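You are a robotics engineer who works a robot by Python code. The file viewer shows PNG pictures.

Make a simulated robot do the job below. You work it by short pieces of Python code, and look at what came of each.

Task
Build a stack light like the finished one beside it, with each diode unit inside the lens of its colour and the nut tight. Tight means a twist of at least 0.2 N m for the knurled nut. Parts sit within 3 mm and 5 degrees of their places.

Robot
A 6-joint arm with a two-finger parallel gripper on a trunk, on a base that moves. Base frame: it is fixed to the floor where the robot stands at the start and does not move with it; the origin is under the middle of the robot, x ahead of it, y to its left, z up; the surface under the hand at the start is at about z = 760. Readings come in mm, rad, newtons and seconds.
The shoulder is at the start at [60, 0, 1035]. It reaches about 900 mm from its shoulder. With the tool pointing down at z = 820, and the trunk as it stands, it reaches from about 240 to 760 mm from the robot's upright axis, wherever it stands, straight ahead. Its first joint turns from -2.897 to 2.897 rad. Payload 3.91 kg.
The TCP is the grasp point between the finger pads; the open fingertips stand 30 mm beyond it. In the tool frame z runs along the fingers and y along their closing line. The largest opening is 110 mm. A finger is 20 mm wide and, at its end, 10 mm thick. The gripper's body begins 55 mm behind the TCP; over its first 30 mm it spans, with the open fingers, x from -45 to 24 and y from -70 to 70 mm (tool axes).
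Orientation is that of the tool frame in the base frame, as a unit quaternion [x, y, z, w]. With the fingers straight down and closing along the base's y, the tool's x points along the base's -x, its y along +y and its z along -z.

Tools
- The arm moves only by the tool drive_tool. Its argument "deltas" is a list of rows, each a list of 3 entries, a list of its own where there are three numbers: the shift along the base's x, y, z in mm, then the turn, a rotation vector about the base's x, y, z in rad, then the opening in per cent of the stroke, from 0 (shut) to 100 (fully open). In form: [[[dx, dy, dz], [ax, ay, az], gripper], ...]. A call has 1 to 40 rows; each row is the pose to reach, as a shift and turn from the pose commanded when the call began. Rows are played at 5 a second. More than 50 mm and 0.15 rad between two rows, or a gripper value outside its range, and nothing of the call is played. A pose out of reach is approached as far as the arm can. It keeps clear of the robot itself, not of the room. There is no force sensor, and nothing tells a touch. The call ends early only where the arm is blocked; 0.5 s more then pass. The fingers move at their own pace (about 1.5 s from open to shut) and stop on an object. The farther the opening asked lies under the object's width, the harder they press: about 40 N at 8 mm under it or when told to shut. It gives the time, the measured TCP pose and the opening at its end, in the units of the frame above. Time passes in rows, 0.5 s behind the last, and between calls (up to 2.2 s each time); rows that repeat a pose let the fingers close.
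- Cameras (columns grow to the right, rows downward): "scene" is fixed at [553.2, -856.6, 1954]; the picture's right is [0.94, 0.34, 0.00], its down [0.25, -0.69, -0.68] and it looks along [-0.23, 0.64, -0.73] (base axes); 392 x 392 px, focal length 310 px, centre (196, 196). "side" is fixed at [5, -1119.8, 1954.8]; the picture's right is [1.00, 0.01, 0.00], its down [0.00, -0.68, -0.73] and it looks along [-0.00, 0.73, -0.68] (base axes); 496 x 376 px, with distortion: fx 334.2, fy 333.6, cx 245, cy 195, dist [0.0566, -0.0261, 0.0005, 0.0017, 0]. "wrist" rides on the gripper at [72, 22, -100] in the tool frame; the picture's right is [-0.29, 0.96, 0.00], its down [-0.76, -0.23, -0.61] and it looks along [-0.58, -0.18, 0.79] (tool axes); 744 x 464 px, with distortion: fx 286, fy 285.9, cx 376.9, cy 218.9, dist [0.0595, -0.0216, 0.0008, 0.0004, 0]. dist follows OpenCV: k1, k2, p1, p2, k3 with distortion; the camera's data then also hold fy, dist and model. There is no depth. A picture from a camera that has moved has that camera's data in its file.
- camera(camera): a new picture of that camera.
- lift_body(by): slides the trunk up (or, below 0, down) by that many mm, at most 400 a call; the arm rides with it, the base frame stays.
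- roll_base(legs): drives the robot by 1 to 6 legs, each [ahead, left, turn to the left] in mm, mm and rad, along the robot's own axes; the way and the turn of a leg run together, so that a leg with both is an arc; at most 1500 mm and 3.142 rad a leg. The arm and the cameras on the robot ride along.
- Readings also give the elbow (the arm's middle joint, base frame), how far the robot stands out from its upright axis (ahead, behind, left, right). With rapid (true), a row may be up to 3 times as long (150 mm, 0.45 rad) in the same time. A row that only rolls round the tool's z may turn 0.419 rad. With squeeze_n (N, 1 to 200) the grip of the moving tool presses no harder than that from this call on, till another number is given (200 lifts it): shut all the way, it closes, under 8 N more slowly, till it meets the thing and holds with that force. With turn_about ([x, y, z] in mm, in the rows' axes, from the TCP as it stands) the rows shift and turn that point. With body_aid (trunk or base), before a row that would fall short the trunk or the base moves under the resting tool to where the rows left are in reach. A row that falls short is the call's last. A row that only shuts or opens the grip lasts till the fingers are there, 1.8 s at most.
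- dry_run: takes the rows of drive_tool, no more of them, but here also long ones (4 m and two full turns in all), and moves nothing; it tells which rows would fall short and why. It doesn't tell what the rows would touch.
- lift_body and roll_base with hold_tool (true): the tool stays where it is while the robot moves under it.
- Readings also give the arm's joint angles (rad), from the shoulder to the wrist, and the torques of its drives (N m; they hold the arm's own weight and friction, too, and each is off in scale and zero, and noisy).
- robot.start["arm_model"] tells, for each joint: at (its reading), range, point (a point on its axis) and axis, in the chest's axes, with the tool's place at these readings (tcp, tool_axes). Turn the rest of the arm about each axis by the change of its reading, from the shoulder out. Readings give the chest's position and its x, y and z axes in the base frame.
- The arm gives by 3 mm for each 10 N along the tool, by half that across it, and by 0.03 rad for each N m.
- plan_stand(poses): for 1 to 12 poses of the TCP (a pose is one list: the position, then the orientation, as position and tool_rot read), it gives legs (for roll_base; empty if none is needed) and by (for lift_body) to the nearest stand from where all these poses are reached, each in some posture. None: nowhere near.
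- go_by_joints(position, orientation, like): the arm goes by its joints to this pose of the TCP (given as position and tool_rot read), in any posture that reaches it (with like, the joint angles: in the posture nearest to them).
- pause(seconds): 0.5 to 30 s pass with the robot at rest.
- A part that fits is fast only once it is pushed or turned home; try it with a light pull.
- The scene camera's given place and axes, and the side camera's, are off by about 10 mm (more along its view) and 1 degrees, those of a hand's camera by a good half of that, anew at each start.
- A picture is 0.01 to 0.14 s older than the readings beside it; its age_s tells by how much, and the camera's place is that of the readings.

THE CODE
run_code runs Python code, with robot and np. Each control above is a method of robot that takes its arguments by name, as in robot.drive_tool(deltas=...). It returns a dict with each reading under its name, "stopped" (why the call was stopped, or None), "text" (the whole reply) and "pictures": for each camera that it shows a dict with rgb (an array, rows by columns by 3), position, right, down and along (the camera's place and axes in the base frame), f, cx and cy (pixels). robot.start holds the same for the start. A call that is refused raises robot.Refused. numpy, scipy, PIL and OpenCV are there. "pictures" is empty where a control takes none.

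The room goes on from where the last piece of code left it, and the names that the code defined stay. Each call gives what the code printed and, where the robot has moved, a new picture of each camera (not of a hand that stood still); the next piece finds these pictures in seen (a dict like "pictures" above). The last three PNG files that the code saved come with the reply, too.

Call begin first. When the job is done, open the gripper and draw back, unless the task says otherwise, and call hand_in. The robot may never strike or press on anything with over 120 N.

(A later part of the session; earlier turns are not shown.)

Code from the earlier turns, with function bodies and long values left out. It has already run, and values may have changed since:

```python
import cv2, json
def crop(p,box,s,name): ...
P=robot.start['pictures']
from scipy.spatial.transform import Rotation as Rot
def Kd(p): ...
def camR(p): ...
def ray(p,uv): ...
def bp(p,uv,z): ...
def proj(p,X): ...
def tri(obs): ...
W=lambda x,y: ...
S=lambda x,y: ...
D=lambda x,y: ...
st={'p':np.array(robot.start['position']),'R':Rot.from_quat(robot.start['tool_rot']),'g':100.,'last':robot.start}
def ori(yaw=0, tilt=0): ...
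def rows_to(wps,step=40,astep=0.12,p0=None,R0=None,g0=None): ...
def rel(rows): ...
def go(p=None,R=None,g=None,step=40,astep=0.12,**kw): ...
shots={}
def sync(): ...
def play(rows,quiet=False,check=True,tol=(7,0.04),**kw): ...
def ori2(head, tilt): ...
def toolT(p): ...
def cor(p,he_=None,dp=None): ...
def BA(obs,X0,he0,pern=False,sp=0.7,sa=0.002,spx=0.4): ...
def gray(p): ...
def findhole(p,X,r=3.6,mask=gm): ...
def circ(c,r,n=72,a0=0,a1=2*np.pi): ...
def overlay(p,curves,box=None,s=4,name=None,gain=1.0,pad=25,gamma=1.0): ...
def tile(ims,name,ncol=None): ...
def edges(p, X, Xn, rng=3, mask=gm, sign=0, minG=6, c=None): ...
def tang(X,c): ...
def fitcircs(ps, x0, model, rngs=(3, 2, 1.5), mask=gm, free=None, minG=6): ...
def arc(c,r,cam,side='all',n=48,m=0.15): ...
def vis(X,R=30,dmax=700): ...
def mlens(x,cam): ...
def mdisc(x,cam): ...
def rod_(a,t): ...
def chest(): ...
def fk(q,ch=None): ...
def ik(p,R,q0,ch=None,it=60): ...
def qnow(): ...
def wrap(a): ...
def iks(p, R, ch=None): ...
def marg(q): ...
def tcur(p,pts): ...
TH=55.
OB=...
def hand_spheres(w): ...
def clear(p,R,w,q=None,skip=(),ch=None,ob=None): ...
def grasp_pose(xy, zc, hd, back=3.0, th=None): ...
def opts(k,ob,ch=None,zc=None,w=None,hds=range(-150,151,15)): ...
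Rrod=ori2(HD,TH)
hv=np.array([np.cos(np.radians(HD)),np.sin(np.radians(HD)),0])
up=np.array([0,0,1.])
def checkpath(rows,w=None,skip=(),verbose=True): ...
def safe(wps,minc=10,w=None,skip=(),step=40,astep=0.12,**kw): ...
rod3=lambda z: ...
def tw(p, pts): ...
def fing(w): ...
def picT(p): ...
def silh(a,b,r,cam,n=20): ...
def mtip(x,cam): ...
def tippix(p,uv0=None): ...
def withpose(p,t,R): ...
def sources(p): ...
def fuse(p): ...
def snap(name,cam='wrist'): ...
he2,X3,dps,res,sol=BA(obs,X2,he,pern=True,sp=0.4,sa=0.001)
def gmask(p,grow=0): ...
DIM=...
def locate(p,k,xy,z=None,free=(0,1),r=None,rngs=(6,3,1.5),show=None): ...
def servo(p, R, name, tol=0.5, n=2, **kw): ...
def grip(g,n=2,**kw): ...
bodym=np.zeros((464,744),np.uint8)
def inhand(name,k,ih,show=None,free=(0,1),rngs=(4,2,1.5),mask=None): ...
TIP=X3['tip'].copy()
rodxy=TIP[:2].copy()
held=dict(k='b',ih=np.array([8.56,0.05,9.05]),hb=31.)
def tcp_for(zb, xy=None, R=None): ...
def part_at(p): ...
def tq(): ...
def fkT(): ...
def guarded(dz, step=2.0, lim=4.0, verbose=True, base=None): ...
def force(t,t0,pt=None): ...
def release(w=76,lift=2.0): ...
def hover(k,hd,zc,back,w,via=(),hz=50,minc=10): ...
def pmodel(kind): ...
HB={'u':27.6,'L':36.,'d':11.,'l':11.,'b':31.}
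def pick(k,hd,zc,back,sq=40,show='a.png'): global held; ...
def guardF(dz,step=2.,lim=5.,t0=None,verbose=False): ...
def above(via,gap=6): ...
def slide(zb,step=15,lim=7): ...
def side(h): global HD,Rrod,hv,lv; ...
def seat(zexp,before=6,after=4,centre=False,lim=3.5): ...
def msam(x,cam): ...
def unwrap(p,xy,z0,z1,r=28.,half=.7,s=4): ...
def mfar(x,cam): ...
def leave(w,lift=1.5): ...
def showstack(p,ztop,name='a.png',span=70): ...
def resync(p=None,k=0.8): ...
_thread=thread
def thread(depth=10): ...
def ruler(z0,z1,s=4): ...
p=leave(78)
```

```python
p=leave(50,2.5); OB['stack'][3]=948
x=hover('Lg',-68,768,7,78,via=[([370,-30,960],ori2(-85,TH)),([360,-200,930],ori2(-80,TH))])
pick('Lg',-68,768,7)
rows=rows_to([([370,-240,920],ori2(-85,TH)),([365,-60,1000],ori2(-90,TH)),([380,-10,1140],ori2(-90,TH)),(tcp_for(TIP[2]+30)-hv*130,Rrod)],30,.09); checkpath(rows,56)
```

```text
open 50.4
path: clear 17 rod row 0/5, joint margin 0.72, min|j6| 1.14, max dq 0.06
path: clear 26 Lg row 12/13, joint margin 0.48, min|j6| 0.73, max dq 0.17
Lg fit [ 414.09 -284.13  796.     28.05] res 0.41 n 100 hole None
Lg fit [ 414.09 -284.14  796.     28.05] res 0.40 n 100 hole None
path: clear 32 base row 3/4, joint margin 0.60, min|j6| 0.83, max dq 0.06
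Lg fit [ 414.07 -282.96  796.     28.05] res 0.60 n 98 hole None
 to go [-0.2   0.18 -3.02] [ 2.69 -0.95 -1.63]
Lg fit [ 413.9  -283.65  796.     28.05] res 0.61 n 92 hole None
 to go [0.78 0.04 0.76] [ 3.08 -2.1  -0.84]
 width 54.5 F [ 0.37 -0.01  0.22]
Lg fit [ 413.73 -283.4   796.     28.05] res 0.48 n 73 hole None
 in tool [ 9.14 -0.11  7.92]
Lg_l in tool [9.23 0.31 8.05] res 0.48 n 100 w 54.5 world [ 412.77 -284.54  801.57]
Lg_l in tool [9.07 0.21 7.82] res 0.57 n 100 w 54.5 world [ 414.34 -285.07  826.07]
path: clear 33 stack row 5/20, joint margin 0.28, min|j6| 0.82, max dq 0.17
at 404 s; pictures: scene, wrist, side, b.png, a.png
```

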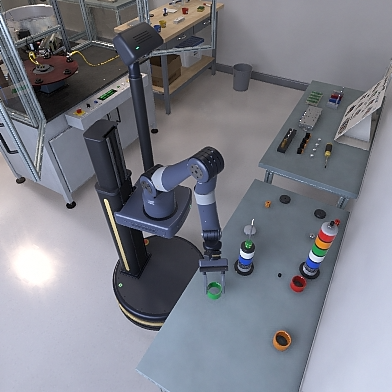

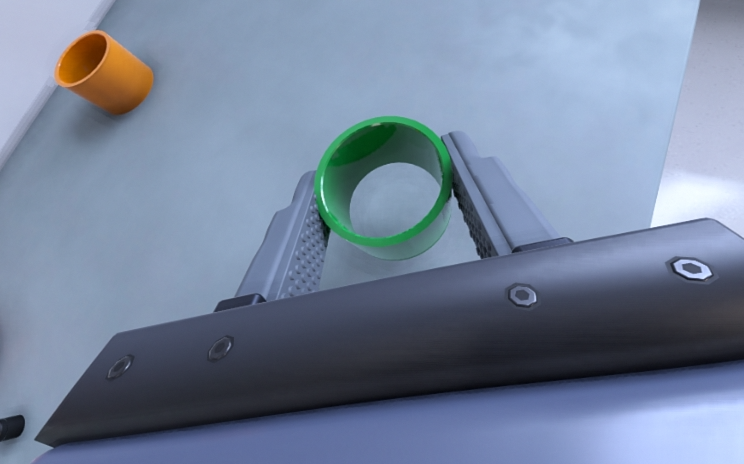

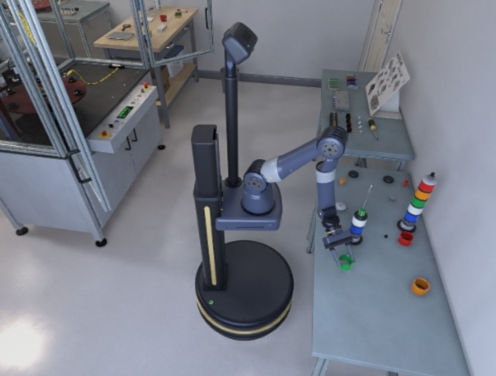

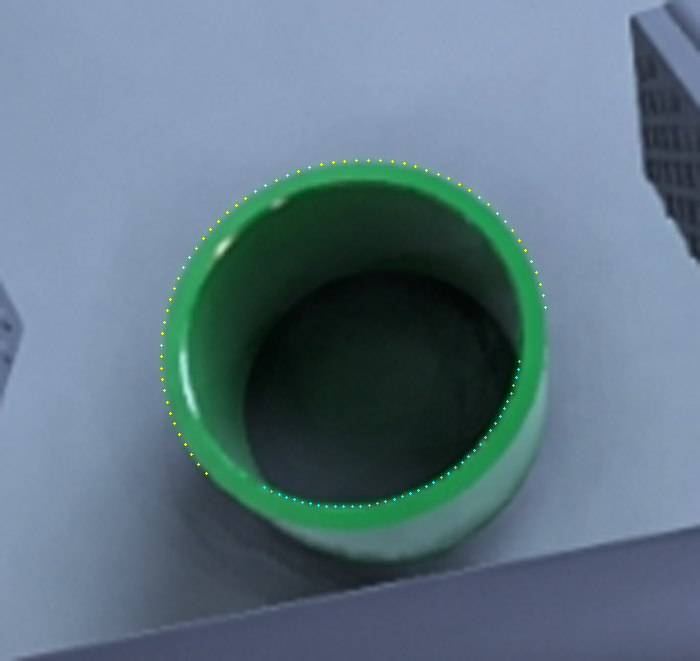

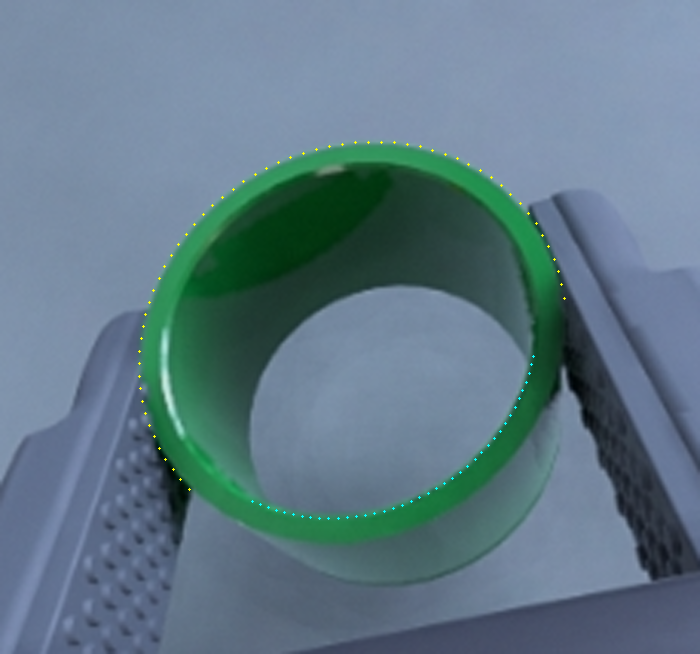

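```python
DIM['L']=dict(top=796.5,fl=796.5,r=27.8); HB['L']=36.5
held['ih']=inhand('tmp','L',held['ih']+st['R'].inv().apply([0,0,.5]),mask=bodym); held['hb']=36.5
above([([370,-240,920],ori2(-85,TH)),([365,-60,1000],ori2(-90,TH)),([380,-10,1140],ori2(-90,TH)),(tcp_for(TIP[2]+30)-hv*130,Rrod)])
guardF(20,5); resync()
seat(915.6,before=8,centre=True)
p=leave(78); OB['stack'][3]=954; showstack(p,952.3,name='c.png')
x=hover('d2',-40,762.3,4.5,78,via=[([530,150,1000],ori2(-55,TH))])
pick('d2',-40,762.3,4.5)
above([(st['p']+[0,-20,120],),(tcp_for(TIP[2]+30)-hv*130,Rrod)])
thread(depth=12)
seat(949.8)
```

```text
tmp in tool [9.29 0.27 7.26] res 0.30 n 100 w 54.5 world [ 414.16 -284.78  826.57]
path: clear 29 rod row 26/27, joint margin 0.28, min|j6| 0.82, max dq 0.17
Lg_a in tool [9.35 0.32 7.34] res 0.30 n 100 w 54.5 world [ 495.01 -115.66 1128.78]
 off [-1.48  0.19 10.27] [-0.94 -0.71  2.78]
 off [-0.02  0.39  7.8 ] [-1.07 -1.55  1.82]
 off [-0.04  0.89  6.76]
1116.3:(1,-1,-0.3) 1111.3:(0,-0,0.4) 1106.3:(0,-0,-0.7) 1101.3:(1,-0,0.3)
 resync [ 0.41  0.88 -0.72] [ 1.67  0.28 -2.98]
1087:-0.4 1072:-0.5 1058:1.6 1044:-1.1 1030:-0.0 1016:-0.5 1002:0.1 988:0.3 974:-0.8 960:1.1
 centre [-0.33 -0.5 ]
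 centre [ 0.09 -0.4 ]
955.5:(-0,1,0.3) 954.3:(0,-0,-0.2) 953.1:(0,-0,0.0) 951.9:(0,-0,-0.2) 950.7:(0,0,0.0) 949.5:(1,-1,-1.0) 948.3:(0,-0,0.9) 947.1:(0,-1,1.5) 945.9:(1,-2,7.0) CONTACT
Lg_s in tool [9.48 0.3  7.53] res 0.37 n 96 w 54.5 world [ 497.15 -114.93  952.06]
 underside at [ 497.28 -114.68  915.57] expected 915.6 cmd 912.8000000000001
open 78.5
path: clear 31 rod row 0/5, joint margin 0.73, min|j6| 1.13, max dq 0.06
path: clear 40 d2 row 12/13, joint margin 0.72, min|j6| 1.24, max dq 0.13
d2 fit [602.91 341.91 772.3   27.75] res 0.19 n 55 hole [602.45 341.09 774.9 ]
d2 fit [602.9  341.9  772.3   27.75] res 0.19 n 55 hole [602.45 341.09 774.9 ]
path: clear 36 uo row 3/4, joint margin 0.66, min|j6| 1.22, max dq 0.04
d2 fit [602.53 342.06 772.3   27.75] res 0.10 n 52 hole [602.55 341.6  774.9 ]
 to go [ 0.82  1.44 -3.31] [-23.2   -3.27 -10.17]
OFF [ 0.47 -5.29  4.25] [0.04 0.01 0.02] time_s: 435.1
position: [592.3, 348.2, 791.0]
tool_rot: [0.838, -0.302, 0.429, 0.147]
gripper_width: 78.5
joint angles: [-0.843, 1.381, 0.0, 0.822, -1.063, 1.18, -1.042]
joint torques: [-2.74, -26.15, 0.29, -4.52, -1.04, -0.98, -0.15]
elbow: [295.2, 263.5, 1132.1]
joints allow a turn about the tool's z of: [4.014, -1.92]
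trunk travel left (down, up): [-475.0, 115.0]
robot x, y, heading: [-2.6, -0.2, -0.0]
stands out: [646.0, 296.0, 508.0, 296.0]
chest position: [0.7, 0.5, 1034.9]
chest axes: [[1.0, -0.0002, -0.0002], [0.0002, 1.0, -0.0003], [0.0002, 0.0003, 1.0]]
Traceback (most recent call last):
  File "code52", line 9, in <module>
    pick('d2',-40,762.3,4.5)
    ~~~~^^^^^^^^^^^^^^^^^^^^
  File "code33", line 21, in pick
    if i<2: go(st['p']+e*(1 if i==0 else .7),Rot.from_rotvec(ea*.7)*st['R'],quiet=True)
            ~~^^^^^^^^^^^^^^^^^^^^^^^^^^^^^^^^^^^^^^^^^^^^^^^^^^^^^^^^^^^^^^^^^^^^^^^^^
  File "code3", line 34, in go
    return play(rows_to([(p,R,g)],step,astep),**kw)
  File "code7", line 15, in play
    print('OFF',e,ea,r['text']); raise RuntimeError('off')
                                 ^^^^^^^^^^^^^^^^^^^^^^^^^
RuntimeError: off
at 435 s; pictures: scene, wrist, side, c.png, b.png
```

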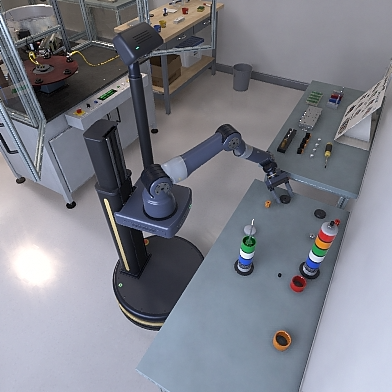

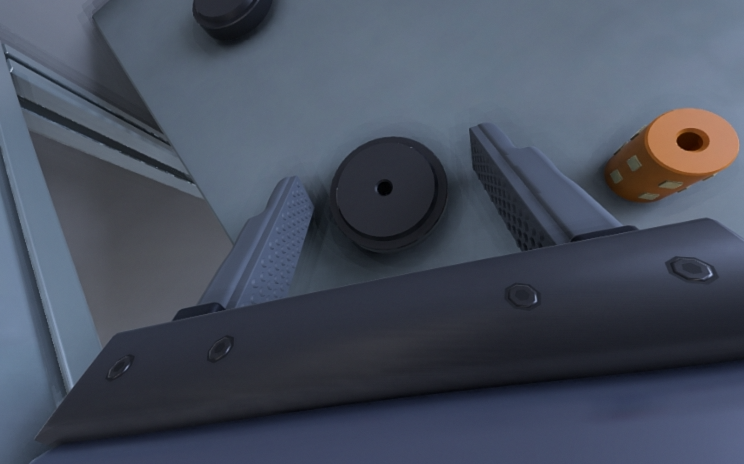

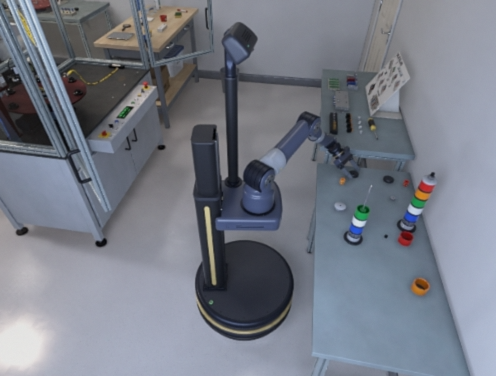

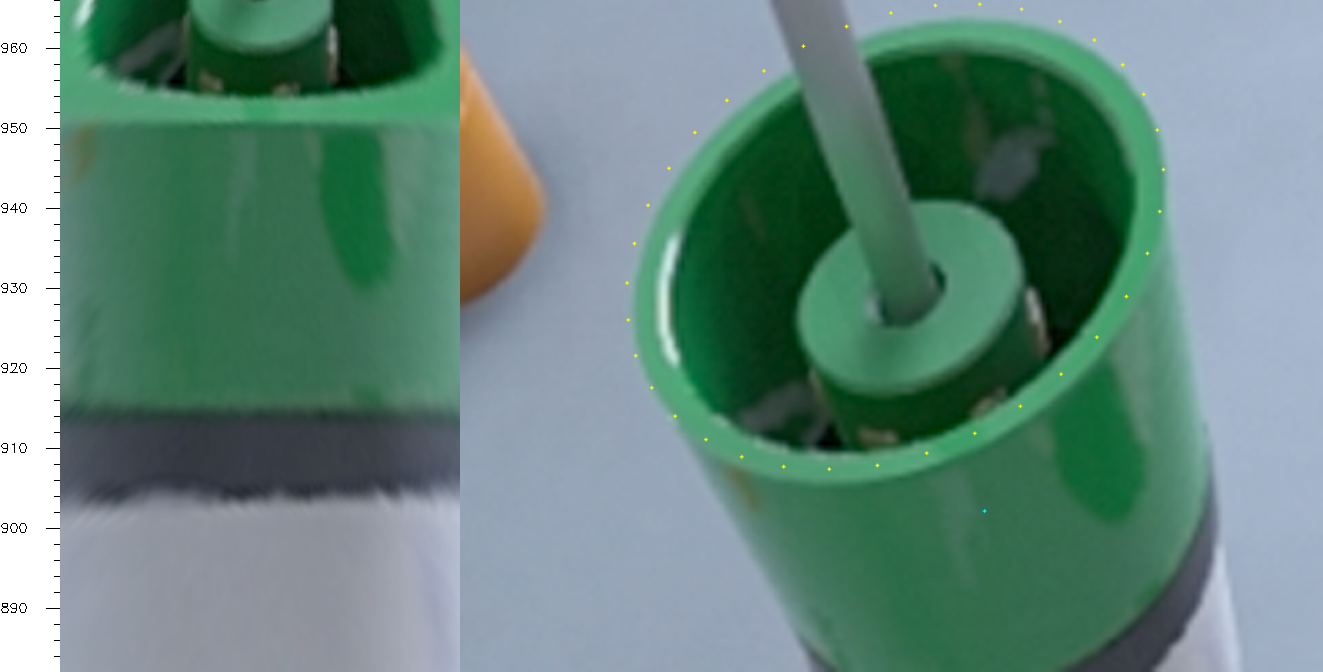

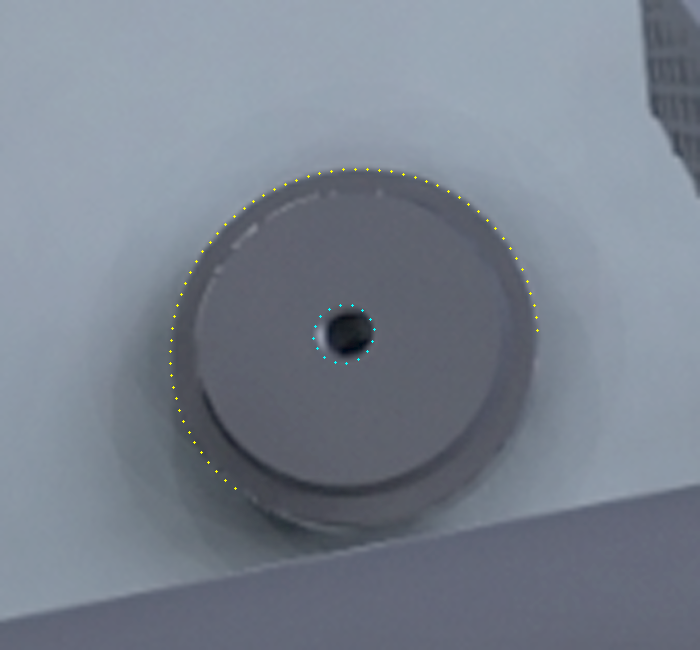

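```python
tc=tq(); qc=qnow()
r=go(st['p']+[0,-6,15],tol=(12,.08),step=8); t1=tq(); print('dtorque',tc-t1)
t,M,Ps,As=fk(qc); print('wrist',Ps[4],'elbow',Ps[2])
for nm,pt in {'wrist':Ps[4],'tool-140':t+M@[0,0,-140]}.items(): print(nm,force(tc,t1,pt))
r=go(st['p']+[0,-30,70])
p=snap('nb0')
crop(P['scene'],(240,70,392,220),6,'a.png'); crop(P['side'],(300,60,440,190),7,'b.png'); crop(shots['s0'],(480,0,744,270),3.5,'c.png')
```

```text
pos [591.6, 346.0, 802.1] err [-0.23 -1.49  0.35] aerr [3.09 1.67 8.07] w 78.5 q [-0.85  1.36  0.82 -1.07  1.22 -1.06] tq [ -0.44 -30.93  -4.79  -1.23   0.16   0.08]
dtorque [-2.3   4.78  0.27  0.19 -1.14 -0.23]
wrist [463.4  452.83 909.34] elbow [ 295.1   263.75 1132.26]
wrist [ -3.59 -10.01   9.97]
tool-140 [-4.52 -9.56 11.22]
pos [592.7, 317.4, 874.6] err [ 0.87 -0.09  2.85] aerr [4.65 2.94 1.88] w 78.5 q [-0.81  1.18  0.98 -1.07  1.22 -1.1 ] tq [  0.54 -29.17  -4.21  -1.22   0.48  -0.02]
at 437 s; pictures: scene, wrist, side, a.png, b.png, c.png
```

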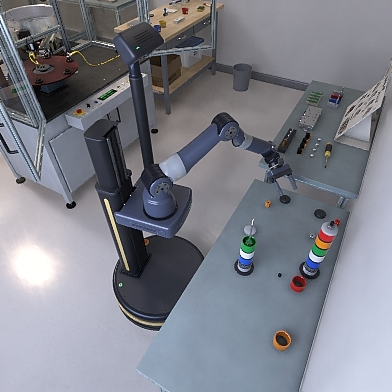

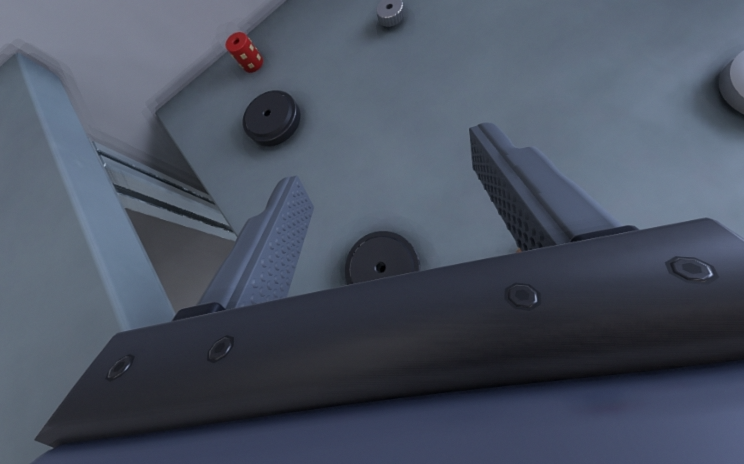

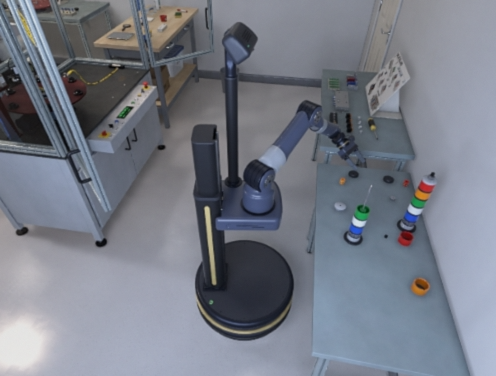

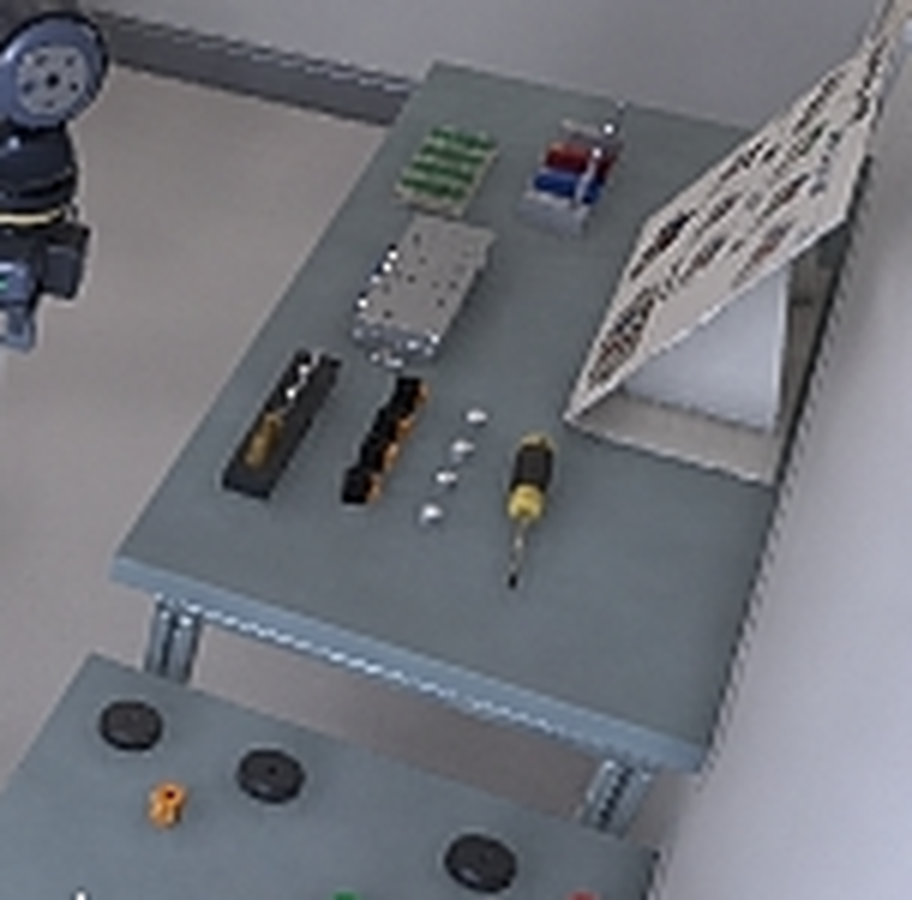

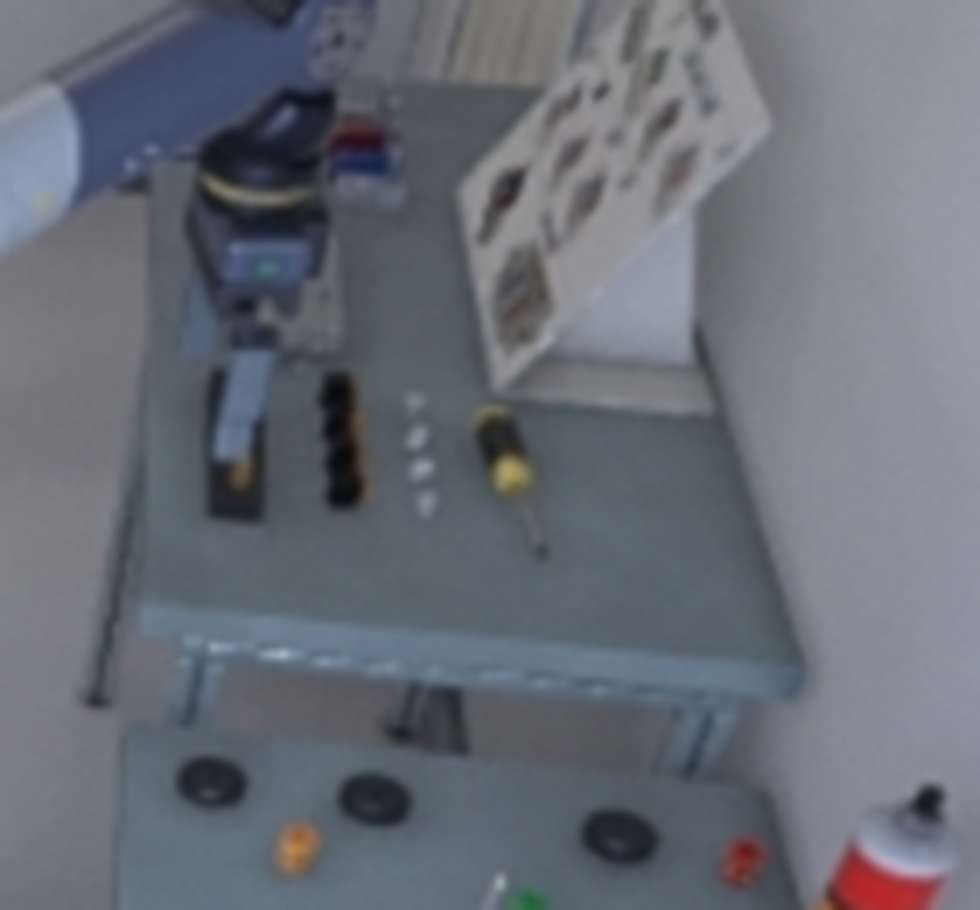

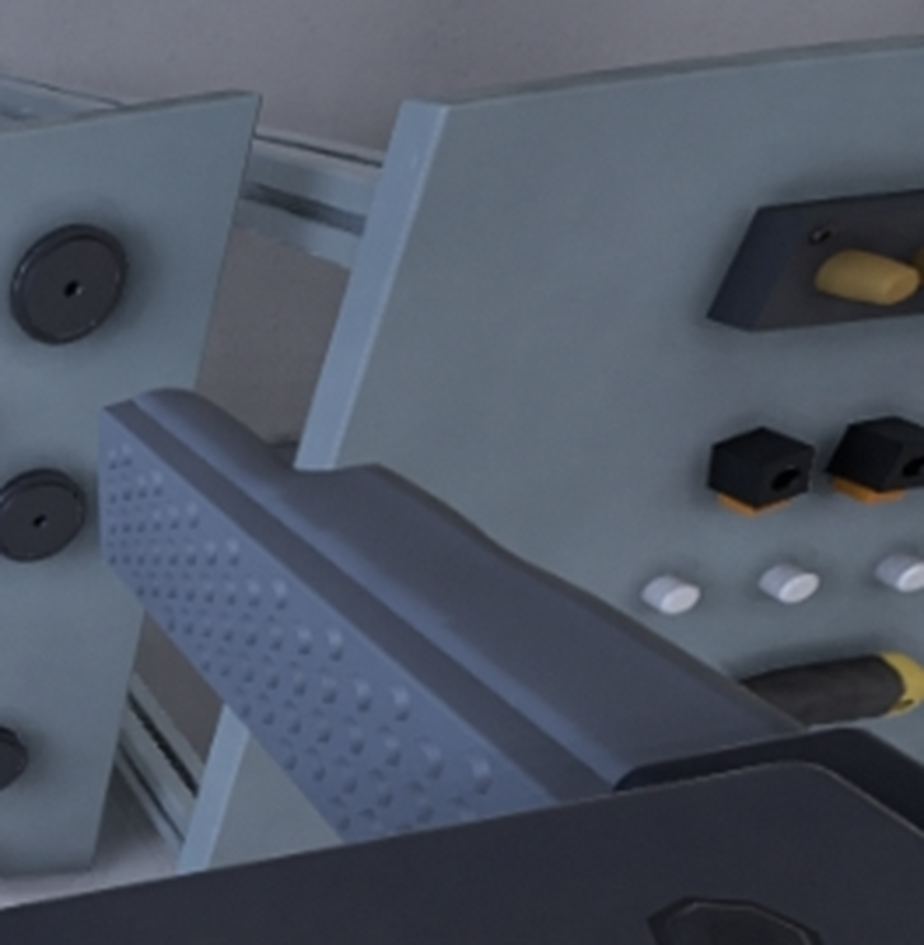

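```python
c1,e=tri([(cor(shots['s0']),(607.7,30.9)),(P['scene'],(259.2,162.7)),(P['side'],(300+141/7,60+603/7))]); print(c1,e)
c2,e=tri([(cor(shots['nb0']),(20,53)),(P['scene'],(357.2,195)),(P['side'],(300+803/7,60+662/7))]); print(c2,e)
for z in(860,870,880,890): print(z,bp(cor(shots['s0']),(607.7,30.9),z),bp(cor(shots['s0']),(539.5,246),z),bp(cor(shots['nb0']),(20,53),z),bp(cor(shots['nb0']),(121,329),z))
```

```text
[436.79 494.46 831.33] [array([0.5, 1.1]), array([-0.5, -2.7]), array([0.8, 2.6])]
[937.79 392.91 850.43] [array([2.4, 2.5]), array([-1.5, -2.7]), array([2.2, 1.8])]
860 [427.37 476.03 860.  ] [826.93 408.3  860.  ] [914.37 388.65 860.  ] [660.41 436.32 860.  ]
870 [424.68 469.92 870.  ] [815.96 403.6  870.  ] [883.44 383.99 870.  ] [651.18 427.58 870.  ]
880 [422.   463.81 880.  ] [804.98 398.9  880.  ] [852.52 379.33 880.  ] [641.95 418.85 880.  ]
890 [419.32 457.71 890.  ] [794.  394.2 890. ] [821.59 374.67 890.  ] [632.72 410.12 890.  ]
at 437 s; pictures: none, as the robot has not moved
```

```python
_hs=hand_spheres
def hand_spheres(w):
    S=_hs(w); S[np.isclose(S[:,2],-205),3]=76; return S
_clear=clear
def clear(p,R,w,q=None,skip=(),ch=None,ob=None):
    best=_clear(p,R,w,q,skip,ch,ob)
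    S=hand_spheres(w); C=R.apply(S[:,:3])+p; r=S[:,3]
    if q is not None:
        t,M,Ps,As=fk(q,ch); a=np.linspace(0,1,10)[:,None]; C=np.r_[C,Ps[2]*(1-a)+Ps[4]*a]; r=np.r_[r,[60]*10]
    u=C[:,:2]@[.986,-.164]; v=C[:,:2]@[.164,.986]
    for v0,zt in((544,855),(620,920)):
        d=(np.sqrt(np.maximum(340-u,0)**2+np.maximum(v0-v,0)**2+np.maximum(C[:,2]-zt,0)**2)-r).min()
        if d<best[0]: best=(d,'table2')
    return best
pg,Rg=grasp_pose(OB['d2'][:2],762.3,-40,4.5); print(clear(pg,Rg,78,iks(pg,Rg)[0],skip=('d2',)))
ob=dict(OB); ob['stack']=[*rodxy,28,1000]
for k in ['d2','uo','Lo','d3','ur','Lr','lid']:
    print(k,opts(k,ob,hds=range(-100,101,5) if k in('d2','d3','ur','Lr') else range(-90,91,15),zc={'u':765,'L':768,'d':762.3,'l':762.3}[k[0]])); ob.pop(k)
```

```text
(np.float64(-23.417100552934123), 'table2')
d2 ['-20:14table2(0.9,-1.4)', '-15:18uo(0.8,-1.5)', '-10:10uo(0.7,-1.6)', '95:10uo(1.1,1.2)', '100:18uo(1.1,1.1)']
uo ['-45:24table2(1.2,-1.1)', '-30:36table(1.0,-1.3)', '-15:36table(0.8,-1.7)', '0:36table(0.7,-2.1)', '15:36table(0.7,-2.6)', '45:36table(0.7,2.6)', '60:36table(0.7,2.2)', '75:36table(0.8,1.7)', '90:36table(1.0,1.4)']
Lo ['-15:39table(0.3,2.0)', '0:39table(0.6,1.5)', '15:39table(0.8,1.2)', '30:39table(1.1,1.1)']
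d3 ['-25:14table2(0.9,-1.1)', '-20:28table2(0.8,-1.1)', '-15:34table(0.7,-1.2)', '-10:34table(0.6,-1.3)', '-5:34table(0.5,-1.3)', '0:34table(0.4,-1.4)', '5:34table(0.3,-1.5)', '10:34table(0.2,-1.7)', '15:34table(0.1,-1.9)', '20:34table(0.1,-2.6)', '25:34table(0.1,2.5)', '30:31ur(0.2,1.9)', '35:29ur(0.2,1.7)', '40:27ur(0.3,1.5)', '45:25ur(0.4,1.4)', '50:24ur(0.5,1.3)', '55:24ur(0.6,1.3)', '60:24ur(0.7,1.2)', '65:23ur(0.8,1.1)', '70:21ur(0.9,1.1)']
ur ['0:24wall(0.4,-0.9)', '5:22wall(0.3,-0.8)', '10:20wall(0.2,-0.7)', '15:18wall(0.2,-0.3)', '20:16wall(0.2,0.2)', '25:14wall(0.2,0.6)', '30:13wall(0.3,0.8)', '35:11wall(0.4,0.9)', '40:10wall(0.5,0.9)']
Lr ['45:9stack(1.0,1.2)', '50:13stack(1.1,1.2)', '55:15stack(1.2,1.1)', '60:16stack(1.2,1.0)', '65:11stack(1.4,1.0)', '70:8stack(1.5,1.0)']
lid ['-90:34table(1.4,-0.8)', '-75:34table(1.2,-1.0)', '-60:34table(1.0,-1.2)', '-45:34table(0.9,-1.5)', '-30:34table(0.9,-1.9)', '-15:34table(1.0,-2.4)', '30:34table(1.0,2.6)', '45:34table(0.9,2.2)', '60:14stack(0.9,1.7)']
at 437 s; pictures: none, as the robot has not moved
```

```python
def pick(k,hd,zc,back,sq=40,show='a.png'):
    global held
    kind=k[0]; fr=(0,1,3) if kind=='u' else (0,1)
    p=shots[k+'_h']; x,h=locate(p,k,OB[k][:2],free=fr)
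    pg,Rg=grasp_pose(x[:2],zc,hd,back); e=p['T']-st['p']
    if checkpath(rows_to([(pg,Rg)],10),skip=(k,))<5: raise RuntimeError('close')
    go(pg+[0,0,38]-e*0.7,Rg,quiet=True)
    if not guardF(35,7,4): raise RuntimeError('touch')
    for i in range(3):
        p=snap(k+'_g'); x,h=locate(p,k,x[:2],free=fr); pg,Rg=grasp_pose(x[:2],zc,hd,back); e=pg-p['T']; ea=(Rg*p['R'].inv()).as_rotvec()
        print(' to go',e,ea*1000)
        if i>0 and np.linalg.norm(e)<1.2: break
        if np.linalg.norm(e)>9 or np.linalg.norm(ea)>0.016: raise RuntimeError('big')
        if i<2: go(st['p']+e*(1 if i==0 else .7),Rot.from_rotvec(ea*.4)*st['R'],quiet=True)
    t0=tq(); grip(0,1,squeeze_n=sq,quiet=True); st['last']=robot.pause(seconds=0.8); print(' width',st['last']['gripper_width'],'F',force(tq(),t0))
    p=snap(k+'_c'); x,h=locate(p,k,x[:2],free=fr,rngs=(4,2,1.5)); ih=p['R'].inv().apply(x[:3]-p['T']); print(' in tool',ih)
    go(st['p']+[0,0,6],step=2,quiet=True)
    ih1=inhand(k+'_l',k,ih,free=fr,mask=bodym)
    if np.linalg.norm(ih1-ih)>0.8 or abs(st['last']['gripper_width']-p['w'])>0.6: raise RuntimeError('slip?')
    go(st['p']+[0,0,24],step=8,quiet=True)
    ih1=inhand(k+'_l',k,ih,free=fr,mask=bodym,show=show)
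    if np.linalg.norm(ih1-ih)>0.8 or abs(st['last']['gripper_width']-p['w'])>0.6: raise RuntimeError('slip?')
    held=dict(k=kind,name=k,ih=ih1,hb=HB[kind],w=p['w'],fr=fr); OB.pop(k)
resync(); st['R']=Rot.from_rotvec(0.8*(shots['tmp']['R']*st['R'].inv()).as_rotvec())*st['R']
x=hover('d2',-18,762.3,4.5,74)
pick('d2',-18,762.3,4.5)
above([(st['p']+[0,-20,120],),(tcp_for(TIP[2]+30)-hv*130,Rrod)])
thread(depth=12)
seat(949.8)
```

```text
resync [0.27 0.9  1.28] [3.13 3.21 1.44]
path: clear 21 table2 row 5/6, joint margin 0.87, min|j6| 0.87, max dq 0.08
d2 fit [603.26 341.2  772.3   27.75] res 0.20 n 59 hole [602.82 340.74 774.9 ]
d2 fit [603.25 341.2  772.3   27.75] res 0.20 n 59 hole [602.82 340.74 774.9 ]
path: clear 20 table2 row 5/6, joint margin 0.80, min|j6| 0.85, max dq 0.02
818.6:(1,0,-0.4) 811.6:(0,-0,-0.4) 804.6:(2,0,-0.7) 797.6:(0,0,-0.1) 790.6:(0,-0,-0.6)
d2 fit [603.31 341.16 772.3   27.75] res 0.10 n 54 hole [603.38 340.91 774.9 ]
 to go [-0.01  2.39 -3.28] [ 0.79 -0.83  5.26]
d2 fit [603.4  340.58 772.3   27.75] res 0.12 n 54 hole [603.61 340.36 774.9 ]
 to go [-0.14 -0.63 -0.04] [ 0.55 -0.56  4.7 ]
 width 54.6 F [-0.58 -0.24  0.44]
d2 fit [602.85 340.87 772.3   27.75] res 0.11 n 39 hole [603.33 340.72 774.9 ]
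 in tool [-4.11  0.46 20.47]
d2_l in tool [-4.11  0.37 20.47] res 0.19 n 59 w 54.6 world [602.02 341.73 777.72]
d2_l in tool [-4.1   0.39 20.49] res 0.19 n 60 w 54.6 world [602.59 340.17 801.41]
path: clear 24 table2 row 0/25, joint margin 0.38, min|j6| 0.86, max dq 0.06
d2_a in tool [-8.23  4.37 14.57] res 0.12 n 3 w 0.2 world [ 490.32 -111.93 1105.1 ]
Traceback (most recent call last):
  File "code56", line 28, in <module>
    above([(st['p']+[0,-20,120],),(tcp_for(TIP[2]+30)-hv*130,Rrod)])
    ~~~~~^^^^^^^^^^^^^^^^^^^^^^^^^^^^^^^^^^^^^^^^^^^^^^^^^^^^^^^^^^^
  File "code34", line 13, in above
    if np.linalg.norm(ih-held['ih'])>1 or abs(st['last']['gripper_width']-held['w'])>0.6: raise RuntimeError('slip?')
                                                                                          ^^^^^^^^^^^^^^^^^^^^^^^^^^^
RuntimeError: slip?
at 452 s; pictures: scene, wrist, side, b.png, a.png
```

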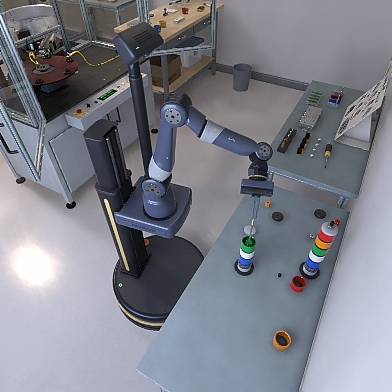

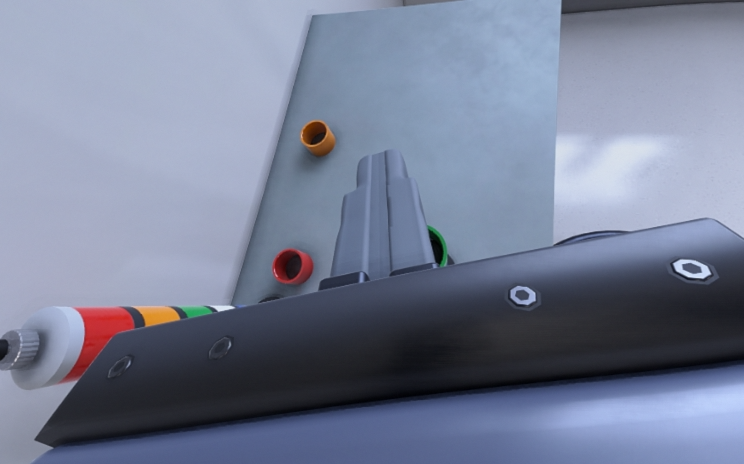

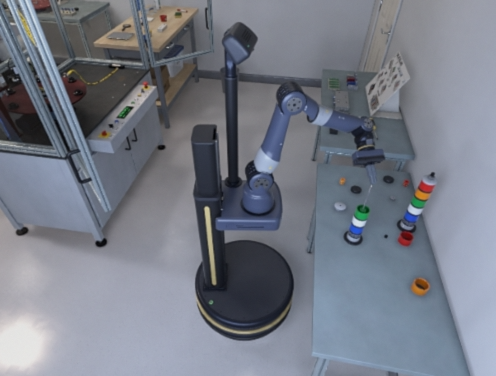

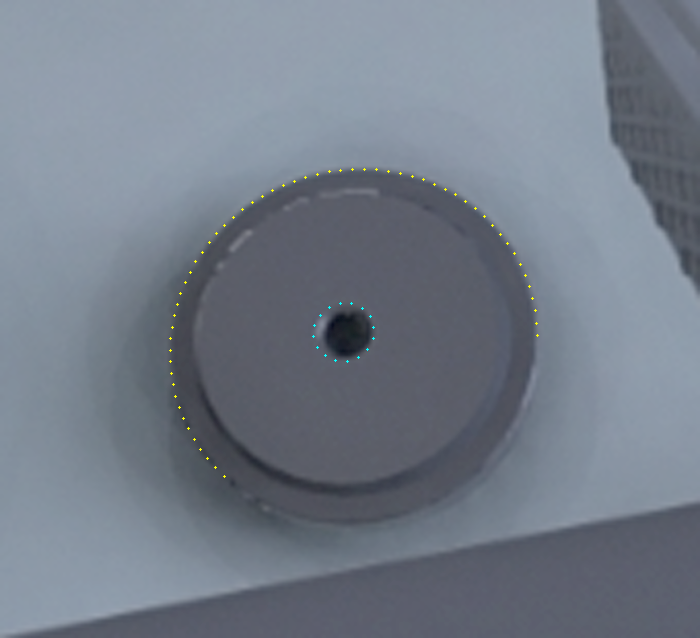

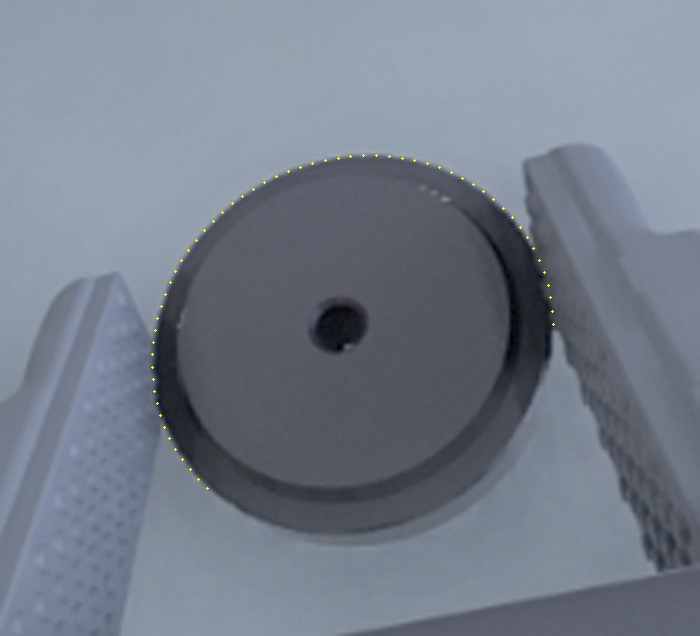

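```python
held=None
go(st['p']+[0,0,20]-hv*100,quiet=True)
grip(78/1.1,1,squeeze_n=200)
xy=bp(P['scene'],(277.5,216),765)-bp(P['scene'],S(526,143),775)+X3['d2']; print(xy)
OB['d2']=[xy[0],xy[1],40,780]
safe([([540,150,1020],ori2(-50,TH)),([xy[0]-30,xy[1]+15,900],ori2(-30,TH))])
p=snap('fall'); crop(p,(150,0,744,300),2.5,'a.png')
```

```text
pos [475.7, -4.7, 1141.8] err [-0.61 -1.05  2.38] aerr [-6.15  0.4  -0.92] w 77.6 q [-0.39  0.38  1.49 -0.93  1.58 -1.21] tq [  0.3  -15.98  -4.81  -1.34   0.3    0.04]
[585.36 220.05 764.72]
path: clear 95 d2 row 9/10, joint margin 0.49, min|j6| 0.94, max dq 0.08
pos [555.8, 234.8, 899.4] err [ 0.44 -0.25 -0.6 ] aerr [-2.26 -6.59 -1.27] w 77.6 q [-0.74  0.9   1.5  -1.32  0.94 -0.92] tq [  0.35 -24.37  -3.15  -0.99   0.43   0.05]
at 458 s; pictures: scene, wrist, side, a.png
```

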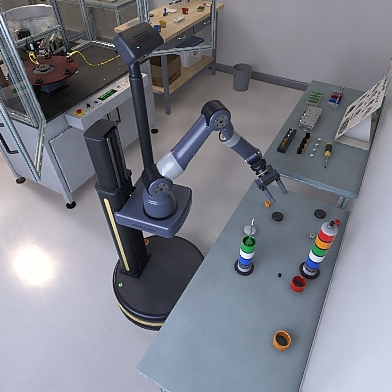

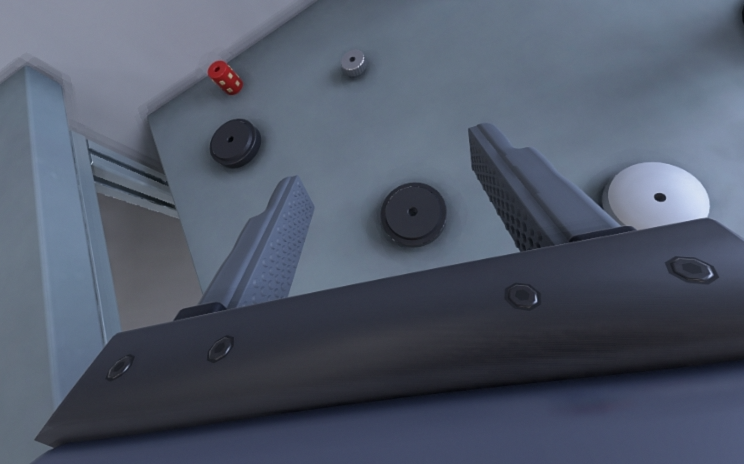

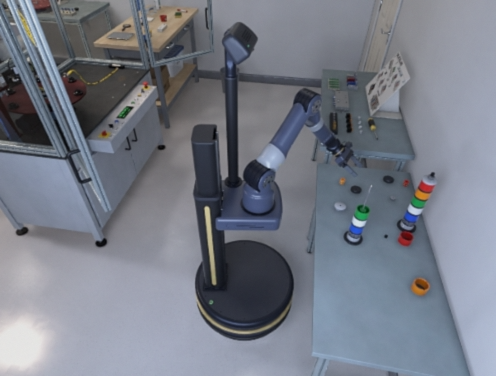

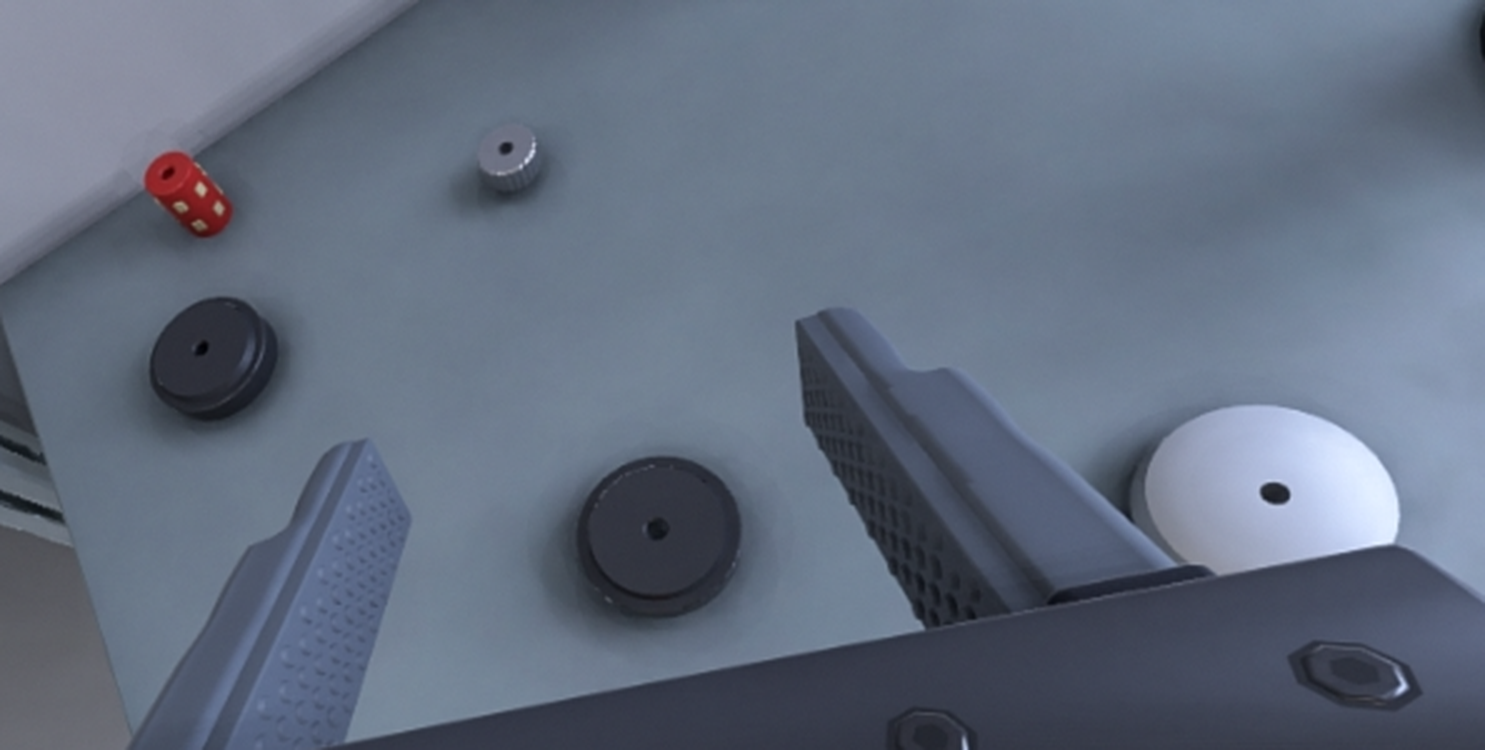

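```python
x,h=locate(p,'d2',bp(cor(p),(413,213),774)[:2]); OB['d2']=[x[0],x[1],28,776]
print(opts('d2',OB,hds=range(-100,41,5),zc=762.3,w=74))
```

```text
d2 fit [586.36 212.46 772.3   27.75] res 0.09 n 60 hole [586.03 211.86 774.9 ]
['35:17uo(0.6,2.7)', '40:19uo(0.7,2.5)']
at 458 s; pictures: none, as the robot has not moved
```

```python
print(opts('d2',OB,hds=range(35,131,5),zc=762.3,w=74))
for hd in range(-100,31,10):
    pg,Rg=grasp_pose(OB['d2'][:2],762.3,hd,4.5); q=iks(pg,Rg)[0]; print(hd,clear(pg,Rg,70,q,skip=('d2',)),np.round(q,2))
```

```text
['35:17uo(0.6,2.7)', '40:19uo(0.7,2.5)', '45:22uo(0.7,2.3)', '50:23uo(0.7,2.2)', '55:23uo(0.7,2.0)', '60:23uo(0.7,1.8)', '65:24uo(0.8,1.7)', '70:25uo(0.8,1.6)', '75:23lid(0.9,1.5)', '80:21lid(1.0,1.4)', '85:22lid(1.0,1.3)', '90:24lid(1.1,1.2)', '95:29lid(1.2,1.1)', '100:34table(1.2,1.0)', '105:34table(1.3,1.0)', '110:31sample(1.4,0.9)', '115:23sample(1.5,0.9)', '120:17sample(1.5,0.8)', '125:16sample(1.6,0.8)', '130:17sample(1.7,0.8)']
-100 (np.float64(-0.6044378004356474), 'table2') [-0.61  1.69  0.14 -0.69  2.   -0.85]
-90 (np.float64(1.2462928726700824), 'table2') [-0.64  1.56  0.44 -0.73  1.79 -0.84]
-80 (np.float64(-2.83767418071767), 'uo') [-0.67  1.46  0.65 -0.81  1.61 -0.85]
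-70 (np.float64(-5.4744966151555445), 'uo') [-0.69  1.38  0.83 -0.89  1.44 -0.86]
-60 (np.float64(-5.4744966151555445), 'uo') [-0.71  1.32  1.   -1.    1.29 -0.85]
-50 (np.float64(-5.4744966151555445), 'uo') [-0.71  1.26  1.15 -1.13  1.14 -0.83]
-40 (np.float64(-5.4744966151555445), 'uo') [-0.71  1.21  1.29 -1.29  1.   -0.78]
-30 (np.float64(-5.4744966151555445), 'uo') [-0.69  1.17  1.41 -1.49  0.88 -0.71]
-20 (np.float64(-5.4744966151555445), 'uo') [-0.66  1.13  1.52 -1.74  0.78 -0.6 ]
-10 (np.float64(-3.8766880394393617), 'uo') [-0.61  1.11  1.61 -2.03  0.71 -0.47]
0 (np.float64(4.22007084446393), 'uo') [-0.55  1.09  1.68 -2.37  0.66 -0.32]
10 (np.float64(8.824521277470055), 'uo') [-0.48  1.08  1.72 -2.72  0.64 -0.17]
20 (np.float64(12.293202293950927), 'uo') [-0.4   1.08  1.74 -3.07  0.64 -0.03]
30 (np.float64(16.479363310079286), 'uo') [-0.32  1.08  1.73  2.86  0.64  0.11]
at 458 s; pictures: none, as the robot has not moved
```

```python
side(52.)
x=hover('d2',65,762.3,4.5,74,via=[([560,230,1000],ori2(-30,TH)),([560,230,1000],ori(130,0)),([560,230,1000],ori(0,0)),([560,230,1000],ori(-115,0)),([560,200,1000],ori2(65,TH))])
pick('d2',65,762.0,4.0,sq=200)
def shake(amp=25,yaw=0.1):
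    p0=st['p'].copy();R0=st['R']; Y=lambda a:Rot.from_rotvec([0,0,a])*R0; h=R0.apply([0,0,1]);h[2]=0;h/=np.linalg.norm(h);l=np.cross(up,h)
    rows=[(p0+[0,0,amp],R0,0),(p0,R0,0),(p0+[0,0,amp],R0,0),(p0,R0,0),(p0+h*amp+[0,0,5],Y(yaw),0),(p0,R0,0),(p0+l*amp*.5+[0,0,10],Y(-yaw),0),(p0,R0,0),(p0+[0,0,amp*1.6],R0,0),(p0,R0,0),(p0,R0,0)]
    play(rows,quiet=True)
    ih=inhand('shk',held['k'],held['ih'],free=held['fr'],mask=bodym)
    if np.linalg.norm(ih-held['ih'])>0.8 or abs(st['last']['gripper_width']-held['w'])>0.6: raise RuntimeError('slip?')
go(st['p']-[0,0,12],quiet=True)
shake(); shake()
```

```text
path: clear 38 uo row 60/61, joint margin 0.56, min|j6| 0.77, max dq 0.22
Traceback (most recent call last):
  File "code60", line 3, in <module>
    x=hover('d2',65,762.3,4.5,74,via=[([560,230,1000],ori2(-30,TH)),([560,230,1000],ori(130,0)),([560,230,1000],ori(0,0)),([560,230,1000],ori(-115,0)),([560,200,1000],ori2(65,TH))])
  File "code32", line 18, in hover
    safe(list(via)+[(pg+[0,0,hz+50],Rg,w/1.1),(pg+[0,0,hz],Rg,w/1.1)],minc=minc,quiet=True)
    ~~~~^^^^^^^^^^^^^^^^^^^^^^^^^^^^^^^^^^^^^^^^^^^^^^^^^^^^^^^^^^^^^^^^^^^^^^^^^^^^^^^^^^^
  File "code17", line 16, in safe
    return play(rows,**kw)
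  File "code7", line 8, in play
    if 'every row is in reach' not in d['text']: raise RuntimeError(d['text'])
                                                 ^^^^^^^^^^^^^^^^^^^^^^^^^^^^^
RuntimeError: would fall short: row 36, 37, 38, 39, 40 (row 36: joint 6 at its end (1 is at the shoulder); short by 1.0 mm and 1.763 rad; another posture of the arm reaches the last pose; with body_aid the robot looks for a place from which the rows are in reach)
at 458 s; pictures: scene, wrist, side
```

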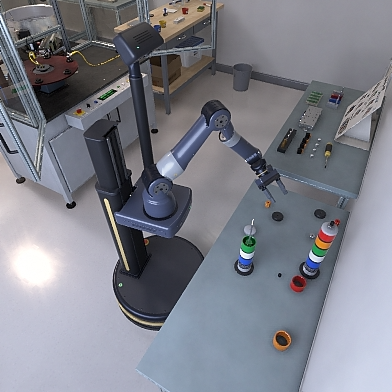

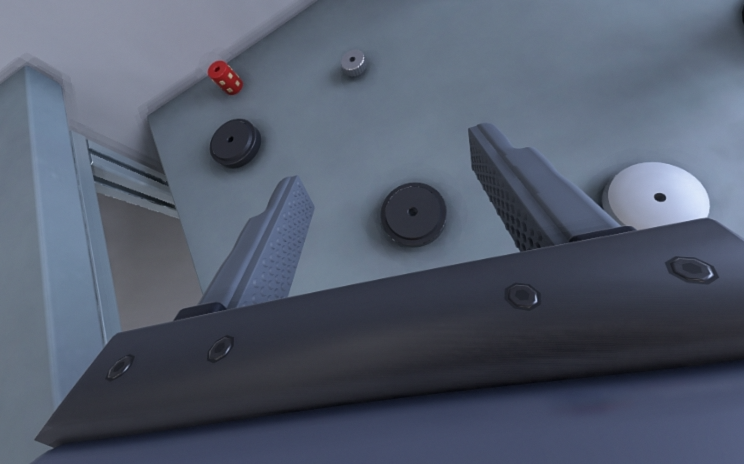

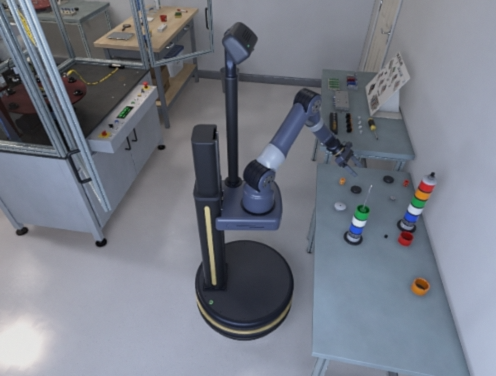

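```python
_play=play
def play(rows,quiet=False,**kw):
    r=None; rows=list(rows)
    while rows:
        n=0
        while n<min(40,len(rows)) and (rows[n][1]*st['R'].inv()).magnitude()<2.3: n+=1
        r=_play(rows[:n],quiet=quiet or n<len(rows),**kw); rows=rows[n:]
    return r
x=hover('d2',65,762.3,4.5,74,via=[([560,230,1000],ori2(-30,TH)),([560,230,1000],ori(130,0)),([560,230,1000],ori(0,0)),([560,230,1000],ori(-115,0)),([560,200,1000],ori2(65,TH))])
pick('d2',65,762.0,4.0,sq=200)
def shake(amp=25,yaw=0.1):
    p0=st['p'].copy();R0=st['R']; Y=lambda a:Rot.from_rotvec([0,0,a])*R0; h=R0.apply([0,0,1]);h[2]=0;h/=np.linalg.norm(h);l=np.cross(up,h)
    rows=[(p0+[0,0,amp],R0,0),(p0,R0,0),(p0+[0,0,amp],R0,0),(p0,R0,0),(p0+h*amp+[0,0,5],Y(yaw),0),(p0,R0,0),(p0+l*amp*.5+[0,0,10],Y(-yaw),0),(p0,R0,0),(p0+[0,0,amp*1.6],R0,0),(p0,R0,0),(p0,R0,0)]
    play(rows,quiet=True)
    ih=inhand('shk',held['k'],held['ih'],free=held['fr'],mask=bodym)
    if np.linalg.norm(ih-held['ih'])>0.8 or abs(st['last']['gripper_width']-held['w'])>0.6: raise RuntimeError('slip?')
go(st['p']-[0,0,12],quiet=True)
shake(); shake()
```

```text
path: clear 38 uo row 60/61, joint margin 0.56, min|j6| 0.77, max dq 0.22
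d2 fit [586.48 211.6  772.3   27.75] res 0.11 n 60 hole [586.18 211.19 774.9 ]
d2 fit [586.48 211.61 772.3   27.75] res 0.15 n 60 hole [586.08 211.27 774.9 ]
path: clear 24 uo row 4/6, joint margin 0.93, min|j6| 0.78, max dq 0.02
818.6:(-0,-1,0.5) 811.6:(-1,-1,1.2) 804.6:(-0,0,-0.5) 797.6:(-0,-0,0.6) 790.6:(1,1,-1.1)
d2 fit [586.5  211.24 772.3   27.75] res 0.15 n 60 hole [586.52 211.6  774.9 ]
 to go [-1.07  0.19 -1.98] [-1.42  0.52  3.95]
d2 fit [586.6  210.85 772.3   27.75] res 0.11 n 60 hole [586.68 211.28 774.9 ]
 to go [ 0.42 -0.63 -0.23] [-1.18  0.63  5.39]
 width 54.9 F [ 0.37  0.44 -0.97]
d2 fit [586.35 211.02 772.3   27.75] res 0.10 n 40 hole [586.43 211.45 774.9 ]
 in tool [-3.93  0.32 21.17]
d2_l in tool [-3.93  0.31 21.17] res 0.10 n 60 w 54.9 world [586.3  211.65 777.81]
d2_l in tool [-3.93  0.27 21.18] res 0.11 n 60 w 54.9 world [586.79 211.88 802.01]
shk in tool [-3.88  0.31 21.25] res 0.09 n 60 w 54.9 world [585.5  212.53 788.28]
shk in tool [-3.81  0.29 21.34] res 0.10 n 60 w 54.4 world [586.54 213.13 789.55]
at 485 s; pictures: scene, wrist, side, b.png, a.png
```

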